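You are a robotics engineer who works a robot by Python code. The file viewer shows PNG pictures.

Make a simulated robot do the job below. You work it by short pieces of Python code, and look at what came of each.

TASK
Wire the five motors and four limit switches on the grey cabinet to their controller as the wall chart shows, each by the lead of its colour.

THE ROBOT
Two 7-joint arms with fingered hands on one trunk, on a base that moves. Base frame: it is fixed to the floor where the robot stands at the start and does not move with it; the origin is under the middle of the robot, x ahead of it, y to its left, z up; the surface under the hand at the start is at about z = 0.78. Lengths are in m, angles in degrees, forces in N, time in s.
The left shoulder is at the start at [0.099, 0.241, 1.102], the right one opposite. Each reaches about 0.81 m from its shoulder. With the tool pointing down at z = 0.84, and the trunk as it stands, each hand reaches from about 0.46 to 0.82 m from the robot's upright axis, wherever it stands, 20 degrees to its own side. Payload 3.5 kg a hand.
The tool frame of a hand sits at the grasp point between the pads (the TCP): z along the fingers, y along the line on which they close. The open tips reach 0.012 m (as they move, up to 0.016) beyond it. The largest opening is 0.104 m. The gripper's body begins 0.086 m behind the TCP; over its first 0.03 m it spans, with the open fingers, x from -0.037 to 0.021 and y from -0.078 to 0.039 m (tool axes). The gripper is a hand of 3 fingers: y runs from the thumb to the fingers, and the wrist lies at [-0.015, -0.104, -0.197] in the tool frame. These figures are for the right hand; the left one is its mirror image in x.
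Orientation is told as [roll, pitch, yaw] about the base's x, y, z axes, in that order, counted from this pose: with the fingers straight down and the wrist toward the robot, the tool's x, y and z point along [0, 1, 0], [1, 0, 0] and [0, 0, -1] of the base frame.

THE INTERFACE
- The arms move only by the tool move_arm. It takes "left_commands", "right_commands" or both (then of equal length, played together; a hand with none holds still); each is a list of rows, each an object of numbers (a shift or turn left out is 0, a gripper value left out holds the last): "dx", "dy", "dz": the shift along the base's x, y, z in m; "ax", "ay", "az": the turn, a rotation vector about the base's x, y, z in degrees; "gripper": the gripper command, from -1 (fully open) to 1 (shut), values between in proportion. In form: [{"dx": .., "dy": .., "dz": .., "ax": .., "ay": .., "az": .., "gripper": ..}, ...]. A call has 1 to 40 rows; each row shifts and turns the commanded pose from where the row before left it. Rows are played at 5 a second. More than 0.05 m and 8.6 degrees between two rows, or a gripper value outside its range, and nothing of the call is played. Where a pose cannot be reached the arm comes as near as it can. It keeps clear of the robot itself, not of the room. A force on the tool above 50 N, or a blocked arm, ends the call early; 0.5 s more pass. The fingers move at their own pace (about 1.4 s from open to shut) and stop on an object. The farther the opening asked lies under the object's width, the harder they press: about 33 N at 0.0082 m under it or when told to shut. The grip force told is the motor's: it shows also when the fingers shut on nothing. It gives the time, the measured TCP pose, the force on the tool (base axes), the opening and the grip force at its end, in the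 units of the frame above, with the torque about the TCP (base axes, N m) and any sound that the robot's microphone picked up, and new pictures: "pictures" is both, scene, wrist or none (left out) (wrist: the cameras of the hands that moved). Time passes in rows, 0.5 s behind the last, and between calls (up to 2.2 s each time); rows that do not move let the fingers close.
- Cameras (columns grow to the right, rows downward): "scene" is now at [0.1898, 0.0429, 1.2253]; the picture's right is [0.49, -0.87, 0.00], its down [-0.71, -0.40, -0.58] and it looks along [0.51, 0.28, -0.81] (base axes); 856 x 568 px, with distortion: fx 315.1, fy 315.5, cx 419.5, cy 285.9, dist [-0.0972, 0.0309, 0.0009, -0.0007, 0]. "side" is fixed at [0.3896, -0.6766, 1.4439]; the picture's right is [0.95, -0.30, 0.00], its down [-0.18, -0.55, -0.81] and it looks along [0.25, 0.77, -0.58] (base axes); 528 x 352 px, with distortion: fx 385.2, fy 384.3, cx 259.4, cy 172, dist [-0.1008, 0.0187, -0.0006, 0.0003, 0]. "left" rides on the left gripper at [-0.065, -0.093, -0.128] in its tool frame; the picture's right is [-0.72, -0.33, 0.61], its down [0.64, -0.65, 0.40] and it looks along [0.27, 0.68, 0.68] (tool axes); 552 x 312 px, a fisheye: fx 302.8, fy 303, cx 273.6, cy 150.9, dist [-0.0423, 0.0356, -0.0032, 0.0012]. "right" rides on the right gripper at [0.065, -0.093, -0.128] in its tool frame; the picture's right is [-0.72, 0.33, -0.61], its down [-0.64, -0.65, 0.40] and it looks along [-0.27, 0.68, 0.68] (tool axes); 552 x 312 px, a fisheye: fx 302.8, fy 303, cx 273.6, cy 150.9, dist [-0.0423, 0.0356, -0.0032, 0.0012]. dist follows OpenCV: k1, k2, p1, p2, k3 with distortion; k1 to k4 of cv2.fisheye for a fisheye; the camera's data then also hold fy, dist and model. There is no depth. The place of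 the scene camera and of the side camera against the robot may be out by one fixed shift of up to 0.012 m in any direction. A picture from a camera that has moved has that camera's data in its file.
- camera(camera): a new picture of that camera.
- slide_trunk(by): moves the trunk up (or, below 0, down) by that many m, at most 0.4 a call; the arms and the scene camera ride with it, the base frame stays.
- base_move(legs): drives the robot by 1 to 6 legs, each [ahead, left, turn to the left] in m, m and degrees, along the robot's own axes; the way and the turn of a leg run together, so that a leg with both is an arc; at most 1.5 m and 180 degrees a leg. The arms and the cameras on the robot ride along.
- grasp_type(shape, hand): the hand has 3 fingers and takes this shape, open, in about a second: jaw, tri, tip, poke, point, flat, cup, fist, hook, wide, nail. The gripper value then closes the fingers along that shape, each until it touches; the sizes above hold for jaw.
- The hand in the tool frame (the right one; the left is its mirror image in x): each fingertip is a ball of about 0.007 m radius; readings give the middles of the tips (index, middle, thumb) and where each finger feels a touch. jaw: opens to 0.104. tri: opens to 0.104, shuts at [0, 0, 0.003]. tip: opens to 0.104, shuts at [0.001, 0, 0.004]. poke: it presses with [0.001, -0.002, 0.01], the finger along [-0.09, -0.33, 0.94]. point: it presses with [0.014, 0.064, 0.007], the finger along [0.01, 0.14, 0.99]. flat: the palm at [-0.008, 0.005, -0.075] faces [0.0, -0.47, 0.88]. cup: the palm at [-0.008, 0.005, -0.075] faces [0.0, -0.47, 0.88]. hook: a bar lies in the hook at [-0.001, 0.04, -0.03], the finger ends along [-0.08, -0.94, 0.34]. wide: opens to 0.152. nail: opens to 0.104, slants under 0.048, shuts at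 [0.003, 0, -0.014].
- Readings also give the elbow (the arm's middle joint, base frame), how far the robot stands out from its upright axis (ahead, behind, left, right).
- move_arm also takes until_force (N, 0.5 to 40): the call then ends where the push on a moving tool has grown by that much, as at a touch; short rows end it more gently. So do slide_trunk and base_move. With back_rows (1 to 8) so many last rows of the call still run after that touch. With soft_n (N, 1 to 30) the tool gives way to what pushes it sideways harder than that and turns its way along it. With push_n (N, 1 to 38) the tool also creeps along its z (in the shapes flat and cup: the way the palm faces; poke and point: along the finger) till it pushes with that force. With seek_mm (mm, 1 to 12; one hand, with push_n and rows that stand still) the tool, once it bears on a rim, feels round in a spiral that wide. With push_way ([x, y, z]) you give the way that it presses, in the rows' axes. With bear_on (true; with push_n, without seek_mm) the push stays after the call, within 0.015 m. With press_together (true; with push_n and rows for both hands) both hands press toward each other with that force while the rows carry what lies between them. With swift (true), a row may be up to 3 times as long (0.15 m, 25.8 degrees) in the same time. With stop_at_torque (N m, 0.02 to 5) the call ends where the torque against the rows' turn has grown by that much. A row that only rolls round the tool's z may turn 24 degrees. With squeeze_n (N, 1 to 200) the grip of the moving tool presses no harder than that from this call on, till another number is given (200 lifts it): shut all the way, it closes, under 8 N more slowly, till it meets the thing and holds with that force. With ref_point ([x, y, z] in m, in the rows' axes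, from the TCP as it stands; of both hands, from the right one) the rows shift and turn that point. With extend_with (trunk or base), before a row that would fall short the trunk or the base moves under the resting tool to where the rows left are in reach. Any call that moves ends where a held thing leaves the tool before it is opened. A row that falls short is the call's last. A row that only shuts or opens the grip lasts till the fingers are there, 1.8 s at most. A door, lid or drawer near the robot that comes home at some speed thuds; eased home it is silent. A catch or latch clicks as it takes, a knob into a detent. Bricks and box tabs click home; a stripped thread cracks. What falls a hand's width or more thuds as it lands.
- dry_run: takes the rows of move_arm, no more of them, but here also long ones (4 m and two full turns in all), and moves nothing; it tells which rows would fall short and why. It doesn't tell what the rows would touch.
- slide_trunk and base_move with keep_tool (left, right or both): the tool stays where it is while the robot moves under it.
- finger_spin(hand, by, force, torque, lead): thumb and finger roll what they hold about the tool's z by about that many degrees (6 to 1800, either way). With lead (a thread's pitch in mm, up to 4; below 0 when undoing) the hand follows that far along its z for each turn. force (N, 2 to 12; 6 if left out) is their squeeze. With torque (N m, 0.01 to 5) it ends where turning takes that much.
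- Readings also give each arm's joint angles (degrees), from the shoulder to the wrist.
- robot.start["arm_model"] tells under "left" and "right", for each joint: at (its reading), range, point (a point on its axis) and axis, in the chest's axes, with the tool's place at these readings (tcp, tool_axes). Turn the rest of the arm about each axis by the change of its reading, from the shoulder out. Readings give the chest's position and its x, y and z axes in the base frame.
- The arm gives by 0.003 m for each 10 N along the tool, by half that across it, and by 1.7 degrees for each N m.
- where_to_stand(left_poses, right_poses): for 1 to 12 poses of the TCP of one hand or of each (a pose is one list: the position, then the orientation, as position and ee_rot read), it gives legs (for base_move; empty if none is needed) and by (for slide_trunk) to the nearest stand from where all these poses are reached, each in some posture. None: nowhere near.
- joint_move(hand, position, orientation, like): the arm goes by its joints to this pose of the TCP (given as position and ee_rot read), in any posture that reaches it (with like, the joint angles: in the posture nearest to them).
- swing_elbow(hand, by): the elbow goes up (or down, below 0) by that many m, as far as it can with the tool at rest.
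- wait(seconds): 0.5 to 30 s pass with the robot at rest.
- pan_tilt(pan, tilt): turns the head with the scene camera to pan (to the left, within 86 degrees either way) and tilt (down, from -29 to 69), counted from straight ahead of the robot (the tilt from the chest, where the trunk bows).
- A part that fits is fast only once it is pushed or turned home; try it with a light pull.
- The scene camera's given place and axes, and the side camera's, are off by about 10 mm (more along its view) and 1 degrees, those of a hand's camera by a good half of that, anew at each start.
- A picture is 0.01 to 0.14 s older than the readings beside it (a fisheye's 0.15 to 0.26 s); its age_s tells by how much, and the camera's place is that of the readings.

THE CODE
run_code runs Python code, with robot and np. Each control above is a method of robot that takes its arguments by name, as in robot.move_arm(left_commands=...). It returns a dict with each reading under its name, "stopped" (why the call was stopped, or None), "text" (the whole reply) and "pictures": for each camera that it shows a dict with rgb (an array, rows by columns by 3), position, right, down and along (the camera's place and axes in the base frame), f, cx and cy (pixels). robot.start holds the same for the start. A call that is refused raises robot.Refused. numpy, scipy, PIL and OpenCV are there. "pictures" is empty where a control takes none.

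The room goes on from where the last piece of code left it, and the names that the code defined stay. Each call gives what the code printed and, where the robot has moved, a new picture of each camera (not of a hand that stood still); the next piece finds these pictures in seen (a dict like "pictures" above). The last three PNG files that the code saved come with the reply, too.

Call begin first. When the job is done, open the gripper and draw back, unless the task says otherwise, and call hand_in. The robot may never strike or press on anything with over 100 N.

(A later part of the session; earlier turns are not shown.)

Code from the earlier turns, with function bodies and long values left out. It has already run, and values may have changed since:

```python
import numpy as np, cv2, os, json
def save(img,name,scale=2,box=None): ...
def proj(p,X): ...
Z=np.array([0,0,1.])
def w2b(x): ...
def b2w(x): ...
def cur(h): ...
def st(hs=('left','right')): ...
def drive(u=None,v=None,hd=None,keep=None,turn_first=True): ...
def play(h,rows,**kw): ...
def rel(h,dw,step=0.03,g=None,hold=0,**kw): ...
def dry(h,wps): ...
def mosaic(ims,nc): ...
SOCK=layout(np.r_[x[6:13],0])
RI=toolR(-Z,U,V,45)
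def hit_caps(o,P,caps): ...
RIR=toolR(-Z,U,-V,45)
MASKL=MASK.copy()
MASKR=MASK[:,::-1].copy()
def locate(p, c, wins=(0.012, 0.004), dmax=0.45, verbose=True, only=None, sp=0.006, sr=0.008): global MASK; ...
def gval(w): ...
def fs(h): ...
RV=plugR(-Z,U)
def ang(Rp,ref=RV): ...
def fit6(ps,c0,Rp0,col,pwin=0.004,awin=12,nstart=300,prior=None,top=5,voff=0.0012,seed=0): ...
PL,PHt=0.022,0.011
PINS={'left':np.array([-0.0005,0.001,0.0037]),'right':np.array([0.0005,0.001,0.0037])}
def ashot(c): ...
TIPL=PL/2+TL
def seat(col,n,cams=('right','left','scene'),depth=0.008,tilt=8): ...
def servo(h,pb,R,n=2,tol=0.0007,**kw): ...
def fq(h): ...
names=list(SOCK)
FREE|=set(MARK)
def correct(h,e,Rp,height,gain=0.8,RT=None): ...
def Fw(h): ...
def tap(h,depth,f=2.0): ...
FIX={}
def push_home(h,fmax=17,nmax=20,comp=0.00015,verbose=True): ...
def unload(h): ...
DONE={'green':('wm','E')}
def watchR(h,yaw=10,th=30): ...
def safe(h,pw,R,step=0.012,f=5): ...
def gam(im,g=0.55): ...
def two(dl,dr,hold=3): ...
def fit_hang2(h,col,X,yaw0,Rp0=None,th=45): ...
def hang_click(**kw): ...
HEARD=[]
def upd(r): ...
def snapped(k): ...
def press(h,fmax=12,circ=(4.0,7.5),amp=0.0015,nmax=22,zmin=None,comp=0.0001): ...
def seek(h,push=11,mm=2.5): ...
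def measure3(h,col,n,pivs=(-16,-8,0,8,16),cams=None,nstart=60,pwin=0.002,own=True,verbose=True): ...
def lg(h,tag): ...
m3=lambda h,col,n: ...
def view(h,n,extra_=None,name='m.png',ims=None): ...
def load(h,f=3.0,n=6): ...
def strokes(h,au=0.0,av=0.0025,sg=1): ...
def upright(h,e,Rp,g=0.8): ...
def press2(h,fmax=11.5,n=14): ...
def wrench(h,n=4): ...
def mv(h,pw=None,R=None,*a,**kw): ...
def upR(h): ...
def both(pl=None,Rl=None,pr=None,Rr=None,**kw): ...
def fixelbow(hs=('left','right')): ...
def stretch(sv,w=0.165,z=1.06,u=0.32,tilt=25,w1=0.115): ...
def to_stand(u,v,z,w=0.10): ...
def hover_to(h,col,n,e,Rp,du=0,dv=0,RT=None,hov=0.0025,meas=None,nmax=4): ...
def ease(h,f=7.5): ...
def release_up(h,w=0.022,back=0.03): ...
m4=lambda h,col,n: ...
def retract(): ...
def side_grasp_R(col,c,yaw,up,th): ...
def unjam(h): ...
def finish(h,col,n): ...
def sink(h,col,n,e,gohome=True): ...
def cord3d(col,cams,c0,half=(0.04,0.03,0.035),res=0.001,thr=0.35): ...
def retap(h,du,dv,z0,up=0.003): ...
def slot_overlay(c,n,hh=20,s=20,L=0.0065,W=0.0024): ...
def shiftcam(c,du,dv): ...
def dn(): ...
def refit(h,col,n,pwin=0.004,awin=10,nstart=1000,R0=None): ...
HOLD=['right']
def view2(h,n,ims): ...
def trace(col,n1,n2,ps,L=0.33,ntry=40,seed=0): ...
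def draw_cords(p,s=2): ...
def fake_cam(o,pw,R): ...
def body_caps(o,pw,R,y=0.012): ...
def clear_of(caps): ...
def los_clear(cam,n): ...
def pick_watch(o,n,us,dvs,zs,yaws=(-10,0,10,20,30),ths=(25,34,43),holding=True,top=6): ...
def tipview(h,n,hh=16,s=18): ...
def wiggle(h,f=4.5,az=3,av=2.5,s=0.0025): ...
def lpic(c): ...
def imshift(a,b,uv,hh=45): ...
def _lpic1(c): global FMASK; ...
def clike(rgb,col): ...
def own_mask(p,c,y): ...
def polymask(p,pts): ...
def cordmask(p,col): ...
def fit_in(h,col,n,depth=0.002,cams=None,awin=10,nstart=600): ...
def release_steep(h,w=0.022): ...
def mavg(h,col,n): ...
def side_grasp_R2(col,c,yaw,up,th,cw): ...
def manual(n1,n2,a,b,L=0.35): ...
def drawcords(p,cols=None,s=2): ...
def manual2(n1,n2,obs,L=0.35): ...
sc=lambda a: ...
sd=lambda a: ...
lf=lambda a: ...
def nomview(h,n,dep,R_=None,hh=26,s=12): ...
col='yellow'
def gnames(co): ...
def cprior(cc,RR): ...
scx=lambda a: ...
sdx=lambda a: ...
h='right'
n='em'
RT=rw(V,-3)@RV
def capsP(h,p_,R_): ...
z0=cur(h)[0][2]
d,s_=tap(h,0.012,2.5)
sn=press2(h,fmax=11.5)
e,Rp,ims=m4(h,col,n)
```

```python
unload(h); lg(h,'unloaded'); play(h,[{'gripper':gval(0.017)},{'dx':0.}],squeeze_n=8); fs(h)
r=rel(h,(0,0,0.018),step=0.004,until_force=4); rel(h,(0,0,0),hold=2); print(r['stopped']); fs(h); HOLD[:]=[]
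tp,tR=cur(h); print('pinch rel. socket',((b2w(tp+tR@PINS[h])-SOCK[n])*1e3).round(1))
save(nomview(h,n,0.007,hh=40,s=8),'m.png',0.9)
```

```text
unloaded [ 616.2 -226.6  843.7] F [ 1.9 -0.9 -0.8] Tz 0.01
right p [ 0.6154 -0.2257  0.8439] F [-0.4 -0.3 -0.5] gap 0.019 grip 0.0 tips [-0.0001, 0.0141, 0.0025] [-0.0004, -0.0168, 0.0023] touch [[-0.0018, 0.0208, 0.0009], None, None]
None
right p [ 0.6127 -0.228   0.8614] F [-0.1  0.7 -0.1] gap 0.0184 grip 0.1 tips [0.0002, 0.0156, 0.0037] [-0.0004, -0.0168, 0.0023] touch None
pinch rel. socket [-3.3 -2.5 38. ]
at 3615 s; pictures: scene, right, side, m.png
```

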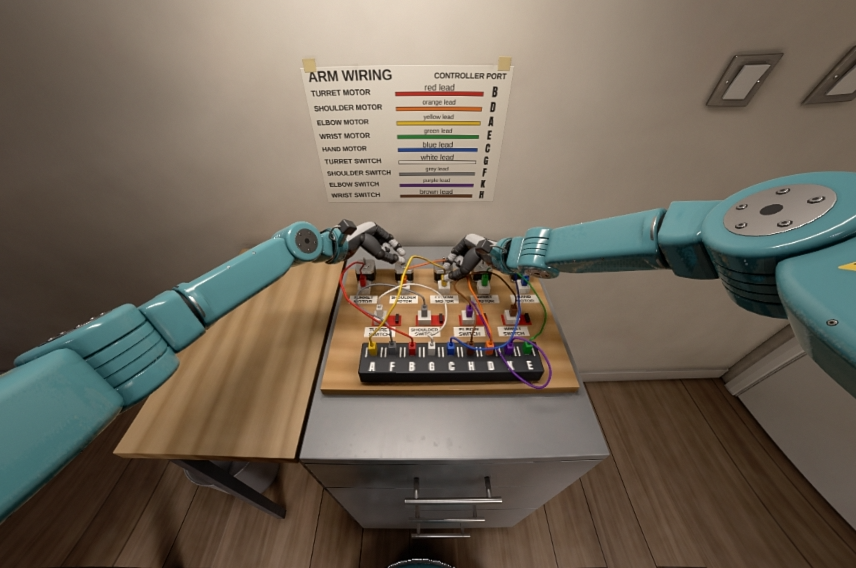

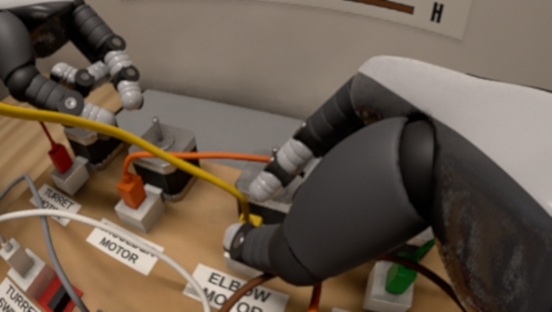

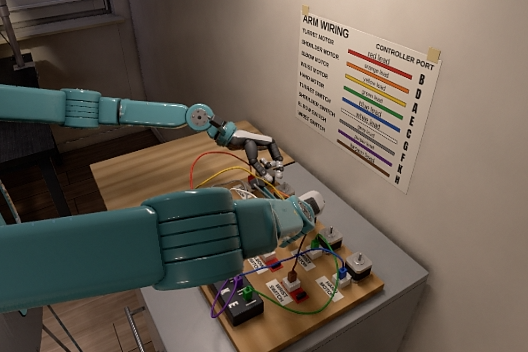

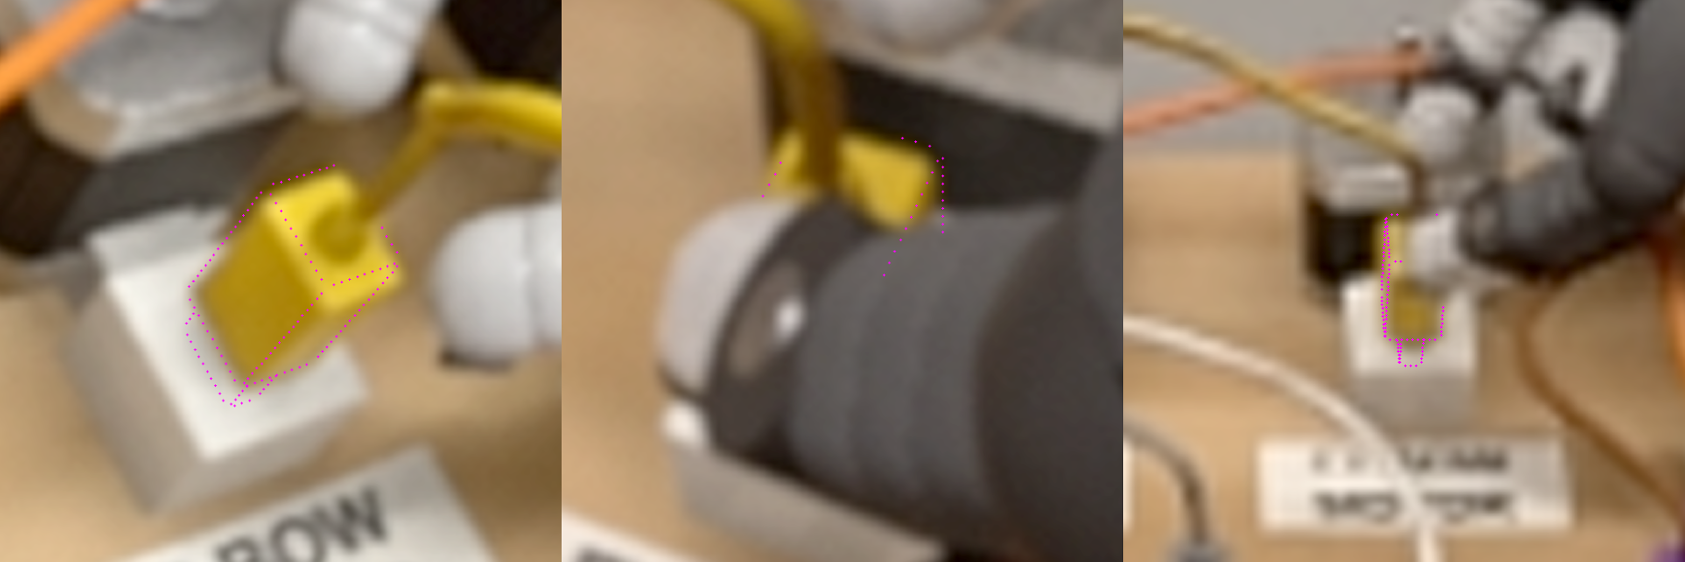

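```python
tp,tR=cur(h); pn=w2b(SOCK[n]+[-0.0015,0.001,0.0375])-tR@PINS[h]
servo(h,pn,tR,2); tp,tR=cur(h); print('pinch rel. socket',((b2w(tp+tR@PINS[h])-SOCK[n])*1e3).round(1))
play(h,[{'gripper':1.0},{'dx':0.},{'dx':0.}],squeeze_n=8); fq(h)
d,s_=tap(h,0.008,2.5); rel(h,(0,0,-0.001),hold=3); fs(h)
save(nomview(h,n,0.007,hh=40,s=8),'b.png',0.9)
sn=push_home(h,fmax=14,comp=0.00005); print(sn); fs(h)
save(nomview(h,n,0.008,hh=40,s=8),'m.png',0.9)
```

```text
pinch rel. socket [-2.1  0.3 39.3]
[ 0.6135 -0.2249  0.863 ] F [-0.1 -0.2  0.9] gap 0.0 grip 8.3 x 0.0012 0.0001 
right p [ 0.6138 -0.2243  0.8626] F [-0.1 -0.6  3.3] gap 0.0 grip 8.3 tips [0.0018, 0.0042, 0.0038] [0.0001, -0.0072, 0.0027] touch None
STOPPED: stopped in row 4 (right hand): the force on the tool passed its limit at 77 N (the readings are from after the stop); the commanded pose is now the measured one
  >> heard: snap
push [3.7, 6.2, 4.8, ['heard: snap', 'stops so far: 1, the hardest at 77 N', 'stopped in row 4 (right hand): the force on the tool passed its limit at 77 N (the readings are from after the stop); the commanded pose is now the measured one']]
[ 0.6117 -0.2229  0.8595] F [3.  0.7 4.8] gap 0.0 grip 8.0 x 0.0014 -0.0006 ['heard: snap', 'stops so far: 1, the hardest at 77 N', 'stopped in row 4 (right hand): the force on the tool passed its limit at 77 N (the readings are from after the stop); the commanded pose is now the measured one']
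True
right p [ 0.6117 -0.2229  0.8595] F [3.  0.7 4.8] gap 0.0 grip 8.0 tips [0.0014, 0.0049, 0.0038] [-0.0006, -0.0058, 0.0037] touch None heard:snap
at 3623 s; hardest force stop 77 N; pictures: scene, right, side, b.png, m.png
```

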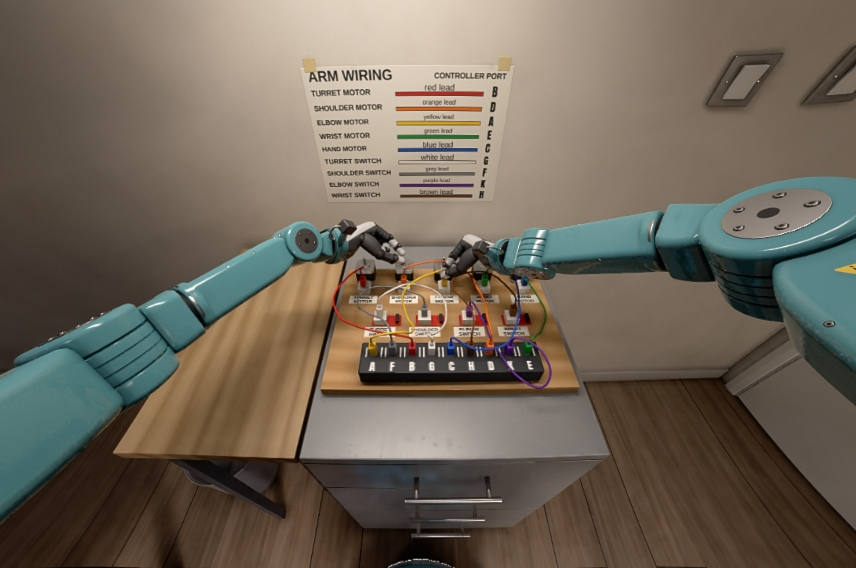

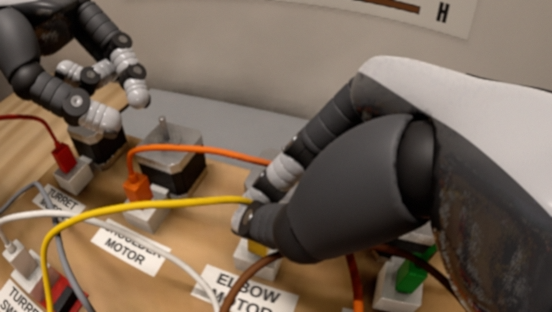

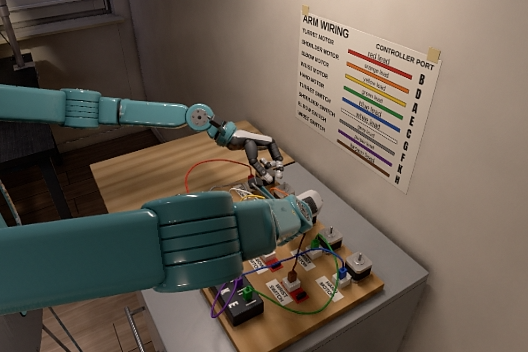

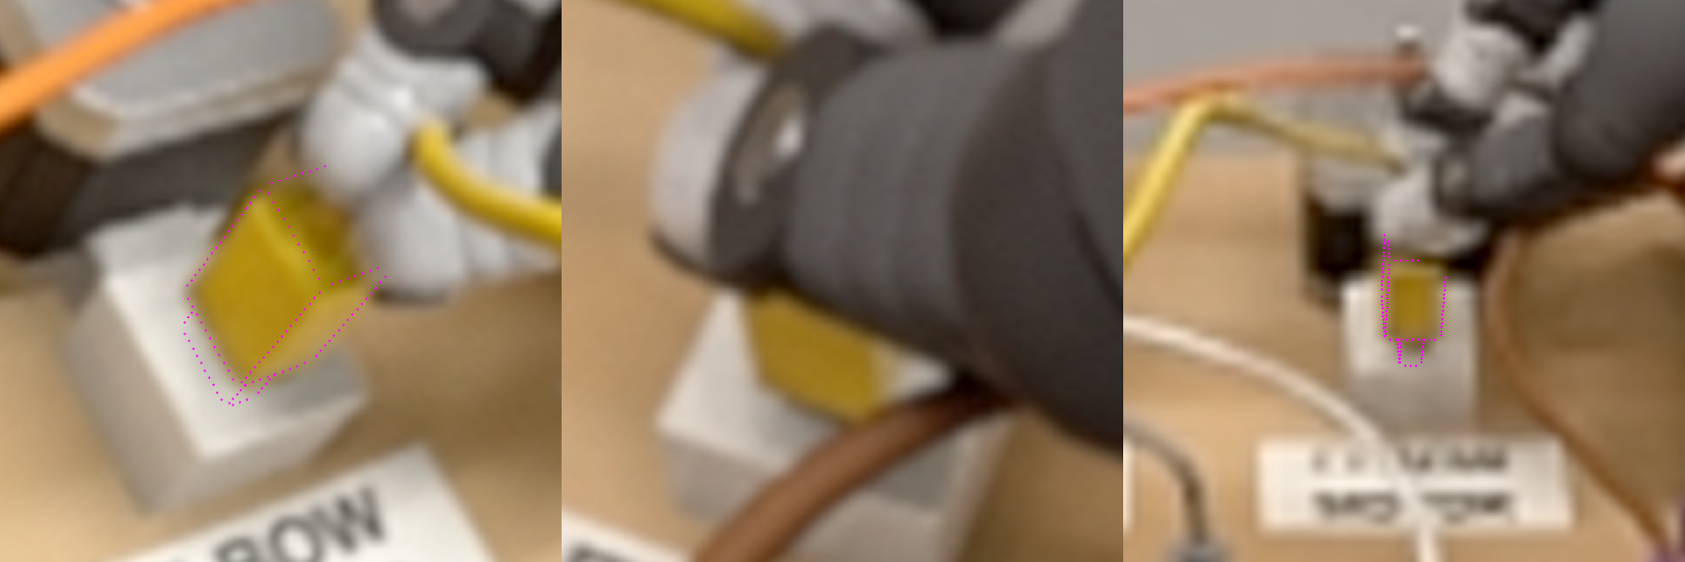

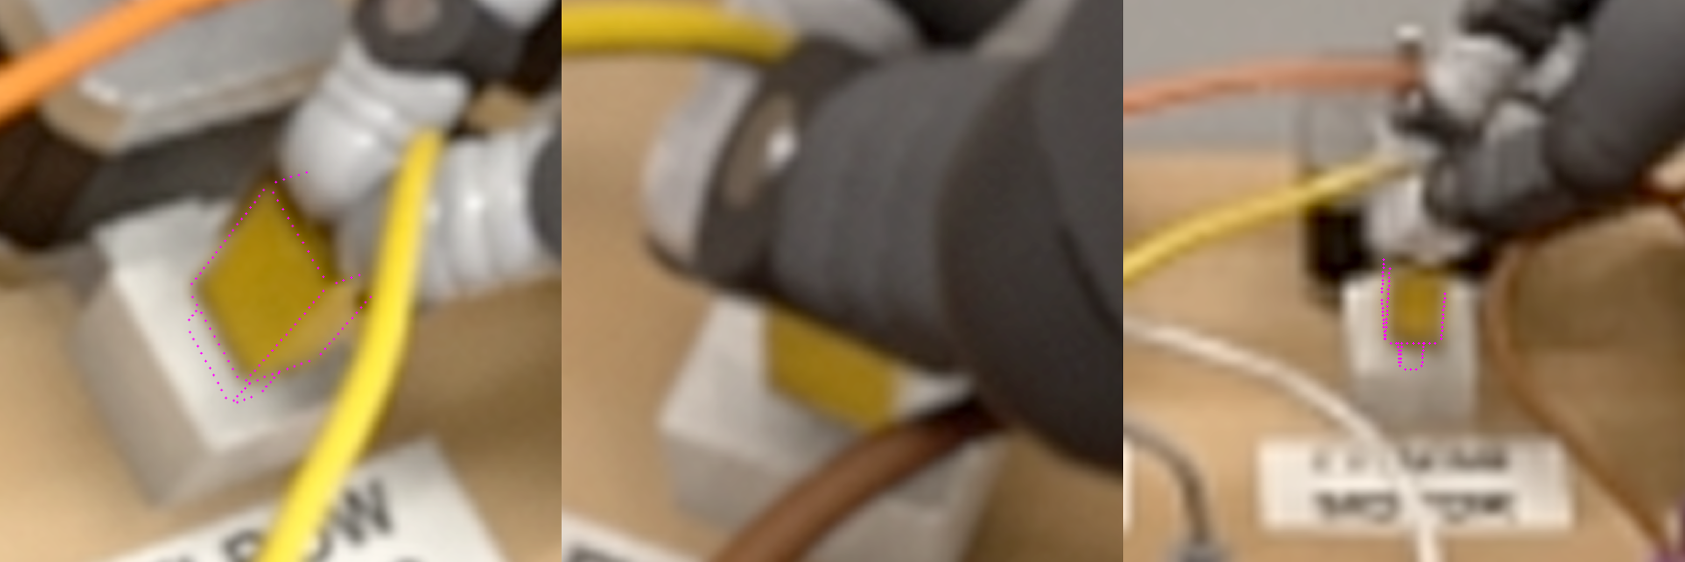

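```python
play(h,[{'gripper':gval(0.018)},{'dx':0.},{'dx':0.}]); fs(h)
for d_ in ((-0.002,-0.008,0.012),(-0.012,-0.008,0.025),(-0.015,-0.005,0.035)):
    r=rel(h,d_,step=0.005,until_force=3)
    if r['stopped']: print('met something',Fw(h)); break
rel(h,(0,0,0),hold=2); fs(h); FREE.discard('em')
c,Rp,ims=seat(col,'em'); save(np.hstack(ims),'m.png',1.3)
```

```text
right p [ 0.6121 -0.2232  0.8587] F [-0.2  0.6  0.3] gap 0.0213 grip 0.1 tips [-0.0007, 0.0166, 0.0038] [-0.0002, -0.0174, 0.0028] touch None
right p [ 0.586  -0.2439  0.9296] F [-0.   0.2  0.1] gap 0.0209 grip 0.0 tips [0.0007, 0.0159, 0.0036] [-0.0002, -0.0174, 0.0028] touch None
yellow em top mm [-1.7  1.  22.9] ang [-4.7 -4.6  0.8] score [0.2, 0.2, 0.195]
at 3630 s; pictures: scene, right, side, m.png
```

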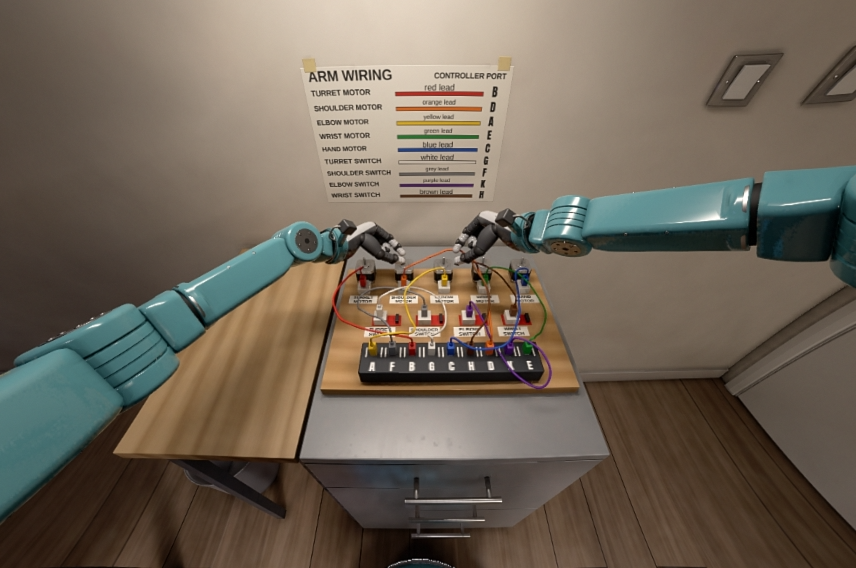

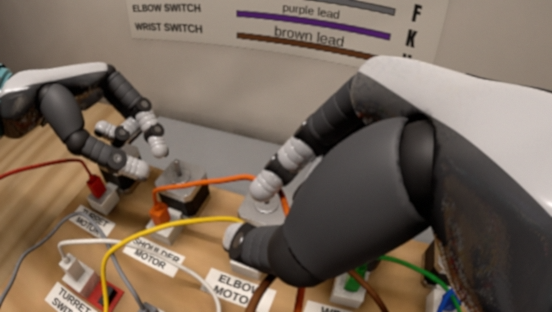

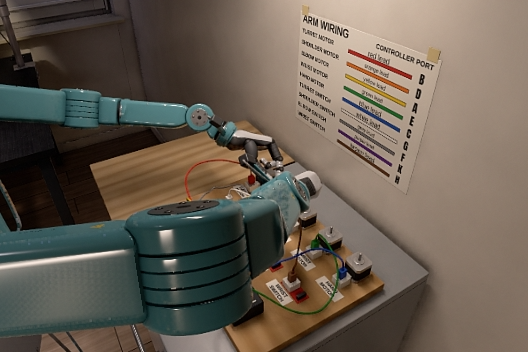

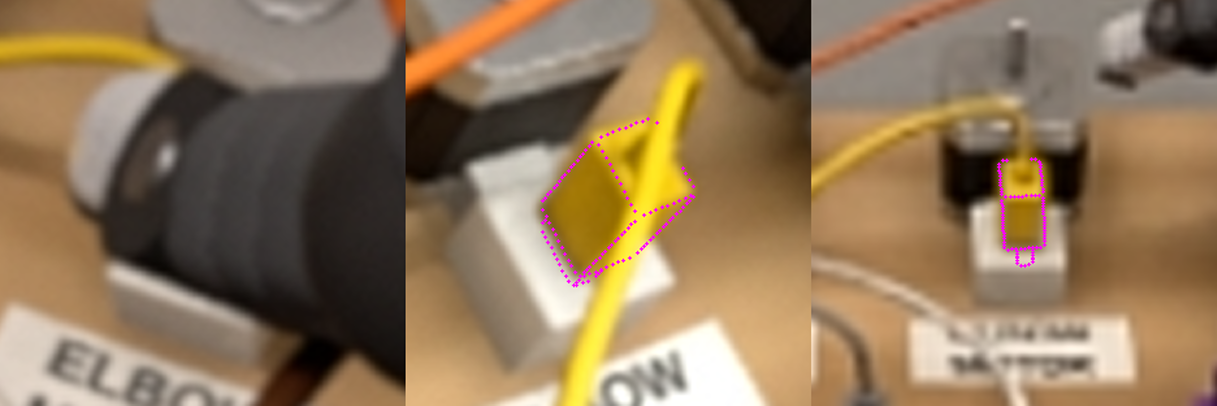

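```python
DONE['yellow']=('em','A'); FIX.clear()
r=rel('left',(0,0.03,0.07),step=0.01,until_force=3); print(r['stopped'])
r=rel('right',(-0.02,-0.01,0.06),step=0.01,until_force=3); print(r['stopped'])
retract(); st()
p_=ashot('scene'); r_=ashot('side')
A=cv2.resize(p_['rgb'][220:410,300:600],None,fx=4,fy=4,interpolation=cv2.INTER_CUBIC); save(A,'m.png',1.2)
```

```text
None
None
left w [ 0.4344 -0.004   1.092 ] rot [-45.4, -0.1, 13.2] F [ 0.1  0.3 -0.5] gap 0.0135 grip 0.1 q [85, 68, -66, 123, 81, -48, 72] elb [0.14 0.35 1.16]
right w [ 0.4152 -0.3637  1.0909] rot [45.4, -0.1, 13.5] F [-0.3 -0.7 -0.6] gap 0.0209 grip 0.1 q [135, 77, -122, 124, 96, -33, 62] elb [ 0.09 -0.69  1.22]
stand [-0.0644 -0.1652  0.1724  1.1799] t 3645.7
at 3646 s; pictures: scene, right, left, side, m.png
```

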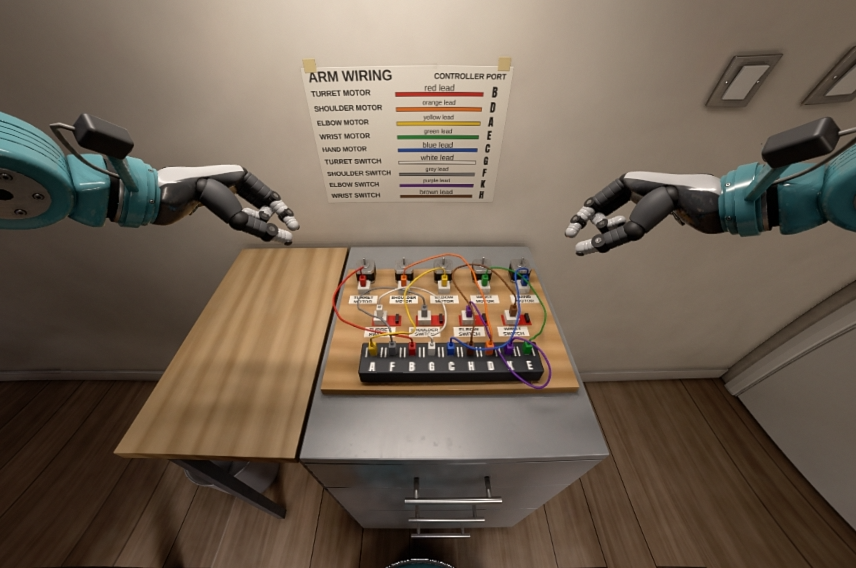

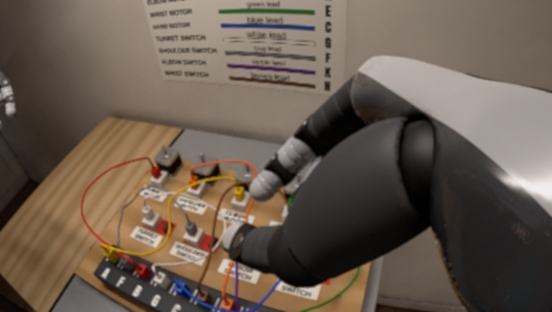

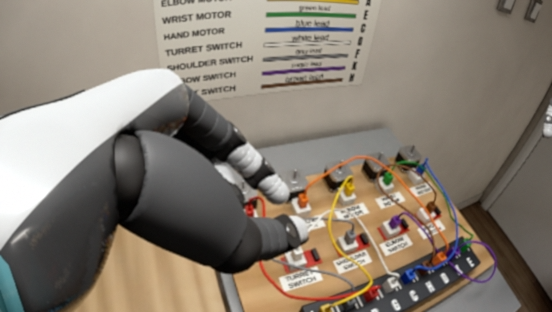

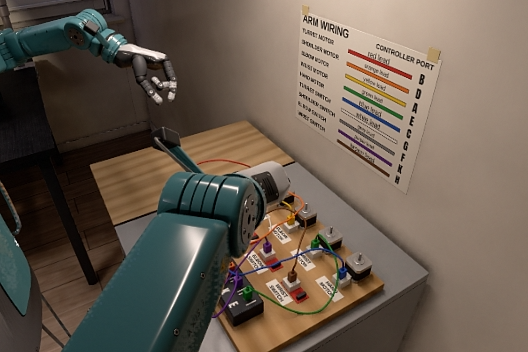

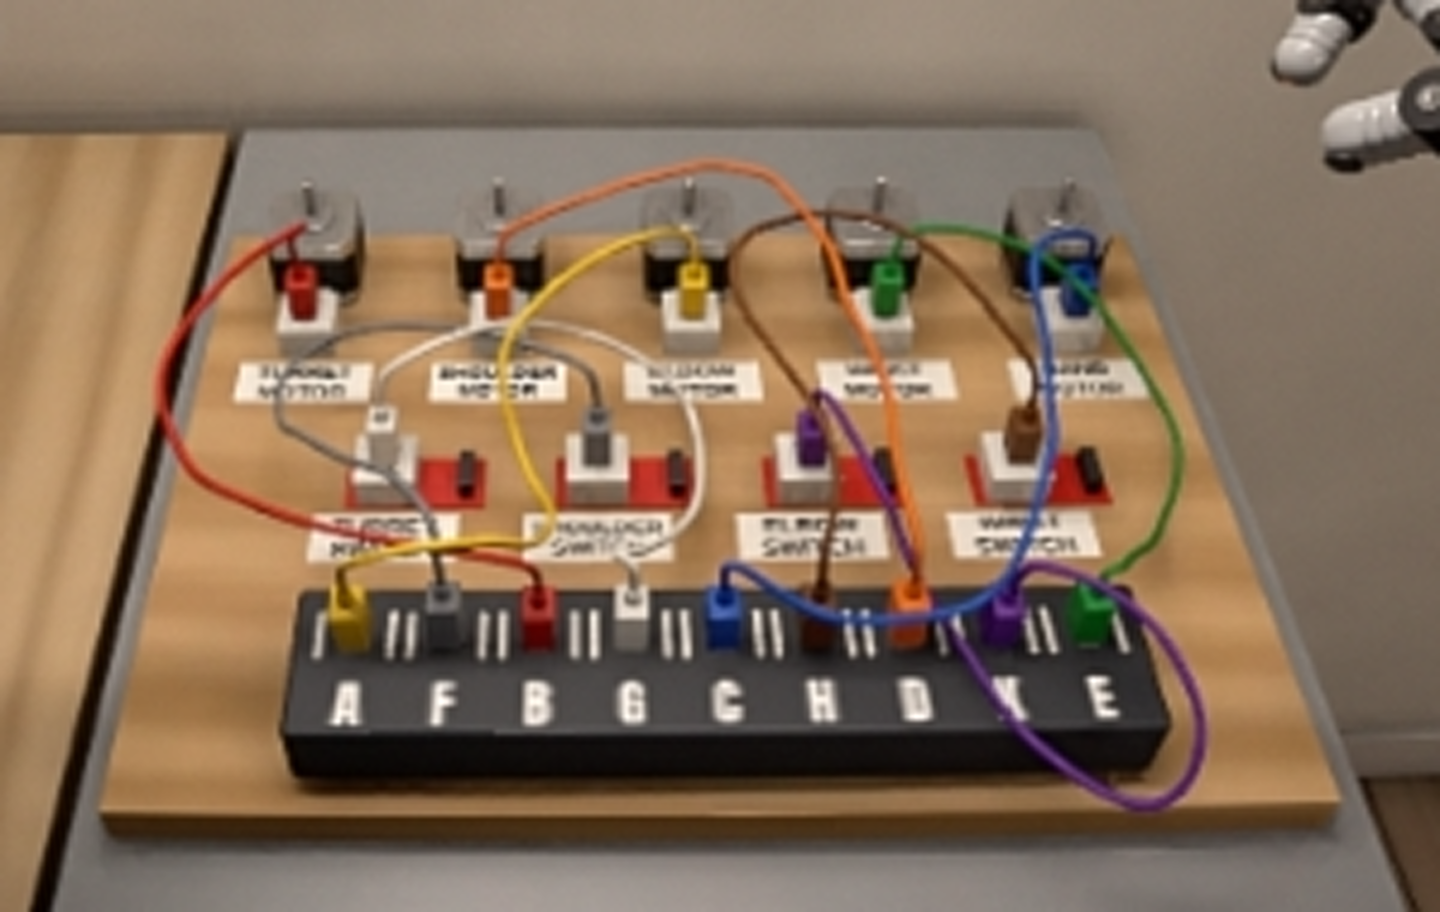

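```python
drive(-0.20,-0.22,0); st()
VIEWS=[]
def snapv(c_):
    p=ashot(c_); q,x,k=locate(p,c_,wins=(0.008,0.003),dmax=0.42,verbose=False,only=[m for m in names if m in FREE],sp=0.002,sr=0.004)
    q['cam']=c_; VIEWS.append(q); print(len(VIEWS)-1,c_,k,b2w(q['position']).round(3),(b2w(x[:3])*1e3).round(1))
RL=watchR('left',-25,15); RR=watchR('right',-25,15)
for hh_,RR_,p_ in (('left',RL,(0.35,-0.03,0.91)),('left',RL,(0.35,-0.12,0.91)),('left',RL,(0.34,-0.20,0.915)),('right',RR,(0.335,-0.43,0.92)),('right',RR,(0.335,-0.33,0.925)),('right',RR,(0.34,-0.24,0.915))):
    q=fake_cam(hh_,np.array(p_),RR_); M=MASKR if hh_=='right' else MASKL
    vis=[]
    for k_ in 'AFBGCHDKE':
        uv=proj(q,w2b(SOCK[k_]+[0,0,0.005]))[0]
        if 8<uv[0]<544 and 8<uv[1]<304 and M[int(uv[1]),int(uv[0])]==0: vis.append(k_)
    print(hh_,p_,b2w(q['position']).round(3),vis,dry(hh_,[((p_[0],p_[1],1.0),RR_),(p_,RR_)])['text'][:60])
```

```text
left w [ 0.3007 -0.0598  1.0923] rot [-45.3, 0.0, 13.0] F [ 0.9 -0.8 -0.2] gap 0.0135 grip 0.1 q [85, 68, -66, 122, 82, -48, 72] elb [0.01 0.29 1.16]
right w [ 0.2814 -0.4195  1.0909] rot [45.3, 0.1, 13.5] F [ 0.3  1.1 -0.2] gap 0.0209 grip 0.1 q [135, 77, -122, 124, 96, -33, 62] elb [-0.04 -0.75  1.22]
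stand [-0.198  -0.2194 -0.1276  1.1788] t 3647.5
left (0.35, -0.03, 0.91) [0.23  0.024 1.001] ['F', 'B', 'G', 'C', 'H', 'D', 'K', 'E'] every row is in reach
left fingertips at the last pose, as n
left (0.35, -0.12, 0.91) [ 0.23  -0.066  1.001] ['B', 'C', 'H', 'D', 'K', 'E'] every row is in reach
left fingertips at the last pose, as n
left (0.34, -0.2, 0.915) [ 0.22  -0.146  1.006] ['K', 'E'] every row is in reach
left fingertips at the last pose, as n
right (0.335, -0.43, 0.92) [ 0.22  -0.488  1.002] ['A', 'F', 'B', 'G', 'C', 'H', 'D', 'K'] every row is in reach
right fingertips at the last pose, as 
right (0.335, -0.33, 0.925) [ 0.22  -0.388  1.007] ['A', 'F', 'B', 'G', 'C'] every row is in reach
right fingertips at the last pose, as 
right (0.34, -0.24, 0.915) [ 0.225 -0.298  0.997] ['A', 'F', 'B', 'C'] every row is in reach
right fingertips at the last pose, as
at 3647 s; pictures: scene, right, left, side
```

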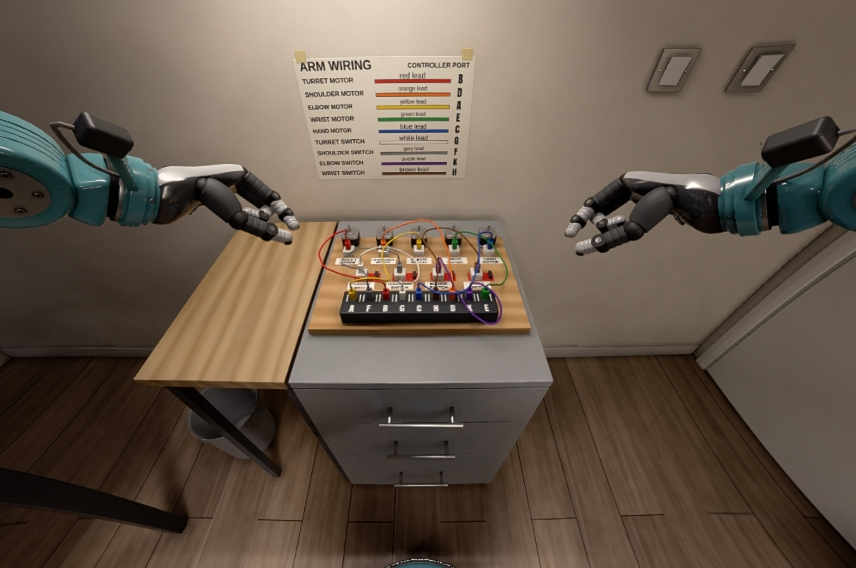

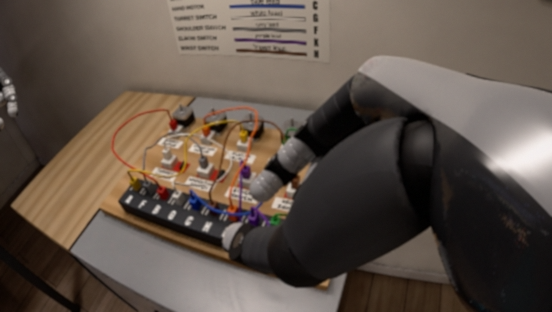

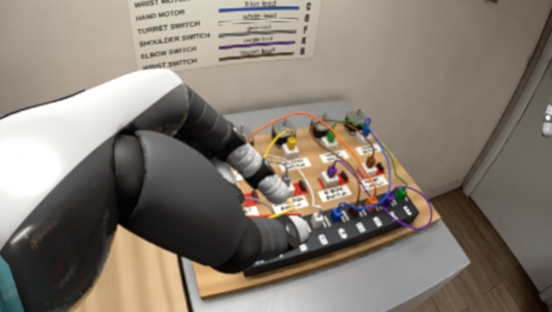

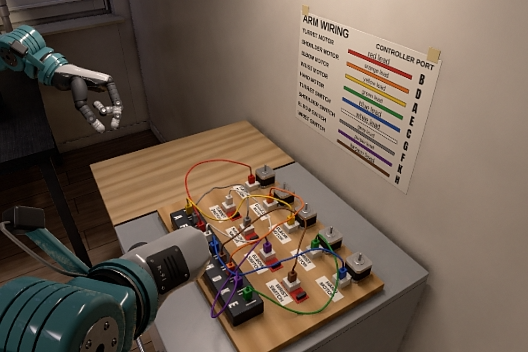

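```python
def tour(hh_,R_,pts,up=1.03):
    p0=pts[0]
    if not safe(hh_,(p0[0],p0[1],up),R_,f=3,step=0.02): print('no start'); return
    for p_ in pts:
        if not safe(hh_,p_,R_,f=3,step=0.02): print('stopped'); break
        rel(hh_,(0,0,0),hold=3); snapv(hh_)
    p_=b2w(cur(hh_)[0]); safe(hh_,(p_[0],p_[1],up),R_,f=3,step=0.02)
tour('left',RL,[(0.35,0.0,0.905),(0.35,-0.08,0.91),(0.345,-0.15,0.912),(0.34,-0.21,0.918)])
safe('left',(0.32,-0.02,1.08),RI,f=3,step=0.025)
tour('right',RR,[(0.33,-0.44,0.925),(0.33,-0.36,0.93),(0.335,-0.28,0.925),(0.345,-0.19,0.912)])
safe('right',(0.32,-0.42,1.08),RIR,f=3,step=0.025)
save(mosaic([v_['rgb'] for v_ in VIEWS],3),'m.png',1)
```

```text
0 left 8 [0.229 0.053 0.993] [ 0.2 -0.6 -0.5]
1 left 6 [ 0.227 -0.024  1.004] [-0.4  0.8 -0.6]
2 left 4 [ 0.223 -0.095  1.001] [-0.2  0.6 -0.2]
3 left 3 [ 0.217 -0.152  1.009] [-0.2  1.9 -0. ]
4 right 5 [ 0.216 -0.495  1.005] [1.4 3.6 0.6]
5 right 6 [ 0.216 -0.419  1.011] [0.9 0.1 0.7]
6 right 4 [ 0.219 -0.338  1.006] [-0.7  0.6  1. ]
7 right 1 [ 0.23  -0.245  0.993] [0.5 0.3 0.2]
at 3724 s; pictures: scene, right, left, side, m.png
```

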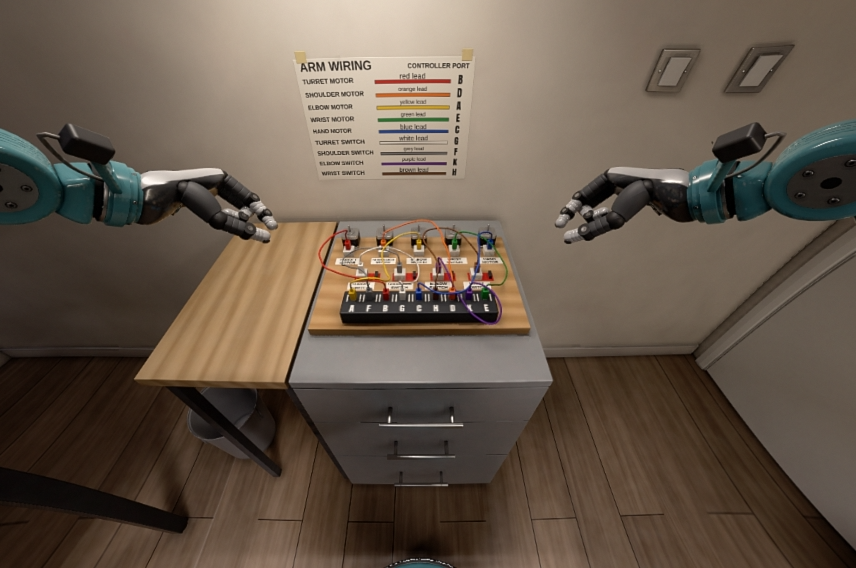

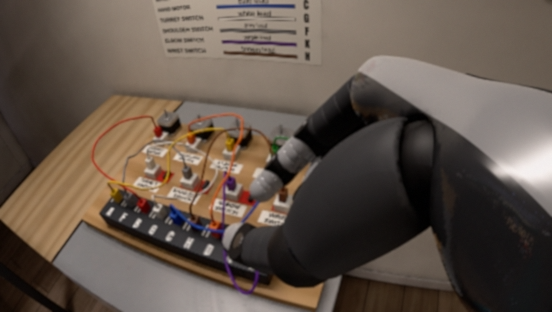

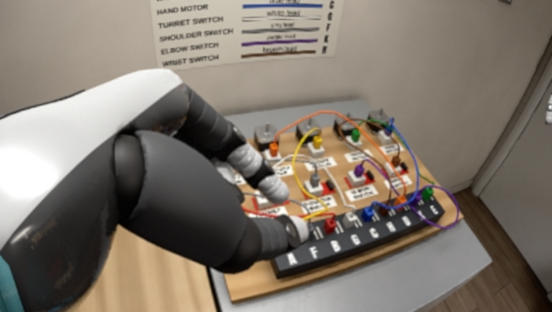

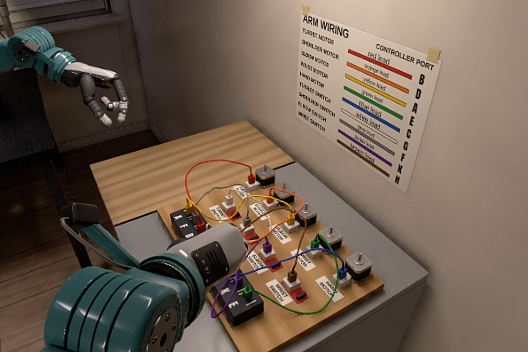

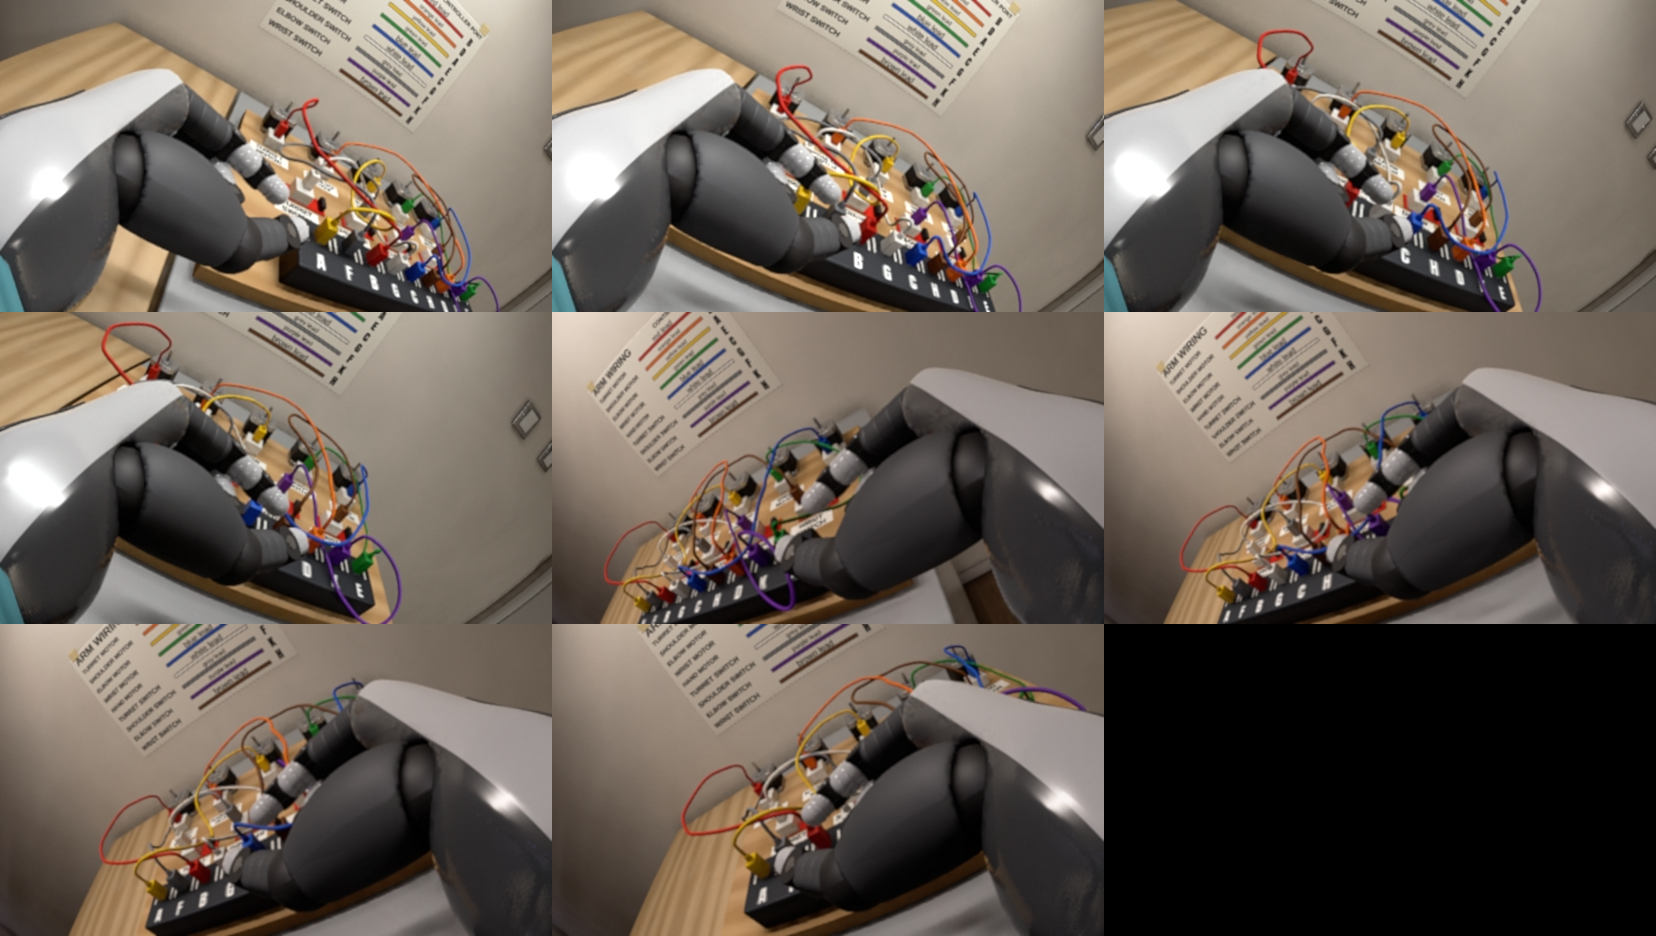

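```python
OWN={n_:c_ for c_,pr_ in DONE.items() for n_ in pr_}
def upright_crop(q,n_,half=0.024,N=300,zc=0.012):
    X=w2b(SOCK[n_]+[0,0,zc]); d=X-q['position']; d/=np.linalg.norm(d); rt=np.cross(d,Z); rt/=np.linalg.norm(rt); dn_=np.cross(d,rt)
    g=np.linspace(-half,half,N); P=X+g[None,:,None]*rt+g[:,None,None]*dn_; uv=proj(q,P.reshape(-1,3)).reshape(N,N,2).astype(np.float32)
    return gam(cv2.remap(q['rgb'],uv[...,0],uv[...,1],cv2.INTER_CUBIC),0.75)
def best_views(n_,k=3,dmax=0.40):
    out=[]
    for i,q in enumerate(VIEWS):
        M=MASKR if q['cam']=='right' else MASKL; P=w2b(np.array([SOCK[n_]+[a_,b_,c_] for a_ in(-.009,.009) for b_ in(-.008,.008) for c_ in(0,.026)])); uv=proj(q,P)
        if (uv<6).any() or (uv[:,0]>545).any() or (uv[:,1]>305).any(): continue
        if q['cam']!='scene' and hit_caps(q['position'],P,q['caps']).any(): continue
        if M[uv[:,1].astype(int),uv[:,0].astype(int)].mean()>0.4*M.max(): continue
        D=np.linalg.norm(P[0]-q['position'])
        if D<dmax: out.append((D,i))
    return [i for D,i in sorted(out)[:k]]
def check(n_,k=3):
    ids=best_views(n_,k); qs=[VIEWS[i] for i in ids]; cc_=OWN[n_]; S=w2b(SOCK[n_])
    def pr(cc,RR):
        t=RR[:,0]; m=cc+t*((cc-S)@Z)/max(-t@Z,0.5); return np.sum(((m-S)[:2]/0.001)**2)
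    c,Rp,cs,res=fit6(qs,S+Z*(TIPL-0.007),RV,cc_,pwin=0.003,awin=6,nstart=250,top=2,voff=0.001,prior=pr)
    t_=(b2w(c-Rp[:,0]*PL/2)-SOCK[n_])*1e3; print(n_,cc_,ids,'top',t_.round(1),ang(Rp),res[0][0])
    ims=[upright_crop(q,n_) for q in qs[:2]]
    while len(ims)<2: ims.append(np.zeros((300,300,3),np.uint8))
    im=np.vstack(ims).copy(); cv2.putText(im,n_,(5,25),cv2.FONT_HERSHEY_SIMPLEX,0.9,(255,0,255),2); return im
ims=[check(n_) for n_ in 'AFBGCHDKE']
save(mosaic(ims,5),'m.png',1)
```

```text
A yellow [0, 7, 6] top [-0.7  1.4 21.5] [ -3.1  -3.7 -15.8] 0.122
F grey [0, 6, 5] top [ 0.9  1.7 19. ] [-5.   3.7 13.1] 0.176
B red [6, 0, 5] top [-0.9 -0.4 21.4] [-1.  -3.1 28.7] 0.194
G white [1, 5, 0] top [-1.   0.1 22. ] [ 0.6 -4.5 -2.4] 0.219
C blue [5, 1, 4] top [-2.   1.5 20.7] [ -3.   -7.4 -23.9] 0.179
H brown [2, 4, 1] top [-0.6  1.3 21.6] [ -4.3  -4.9 -20. ] 0.061
D orange [2, 4, 1] top [ 0.1  0.6 21.6] [-1.6 -2.5 -1.9] -0.099
K purple [4, 3, 2] top [-4.  -1.7 19.7] [  2.2 -16.   28.5] 0.145
E green [3, 2] top [ 0.8  0.4 21.5] [ -1.5   1.  -24. ] 0.219
at 3724 s; pictures: m.png
```

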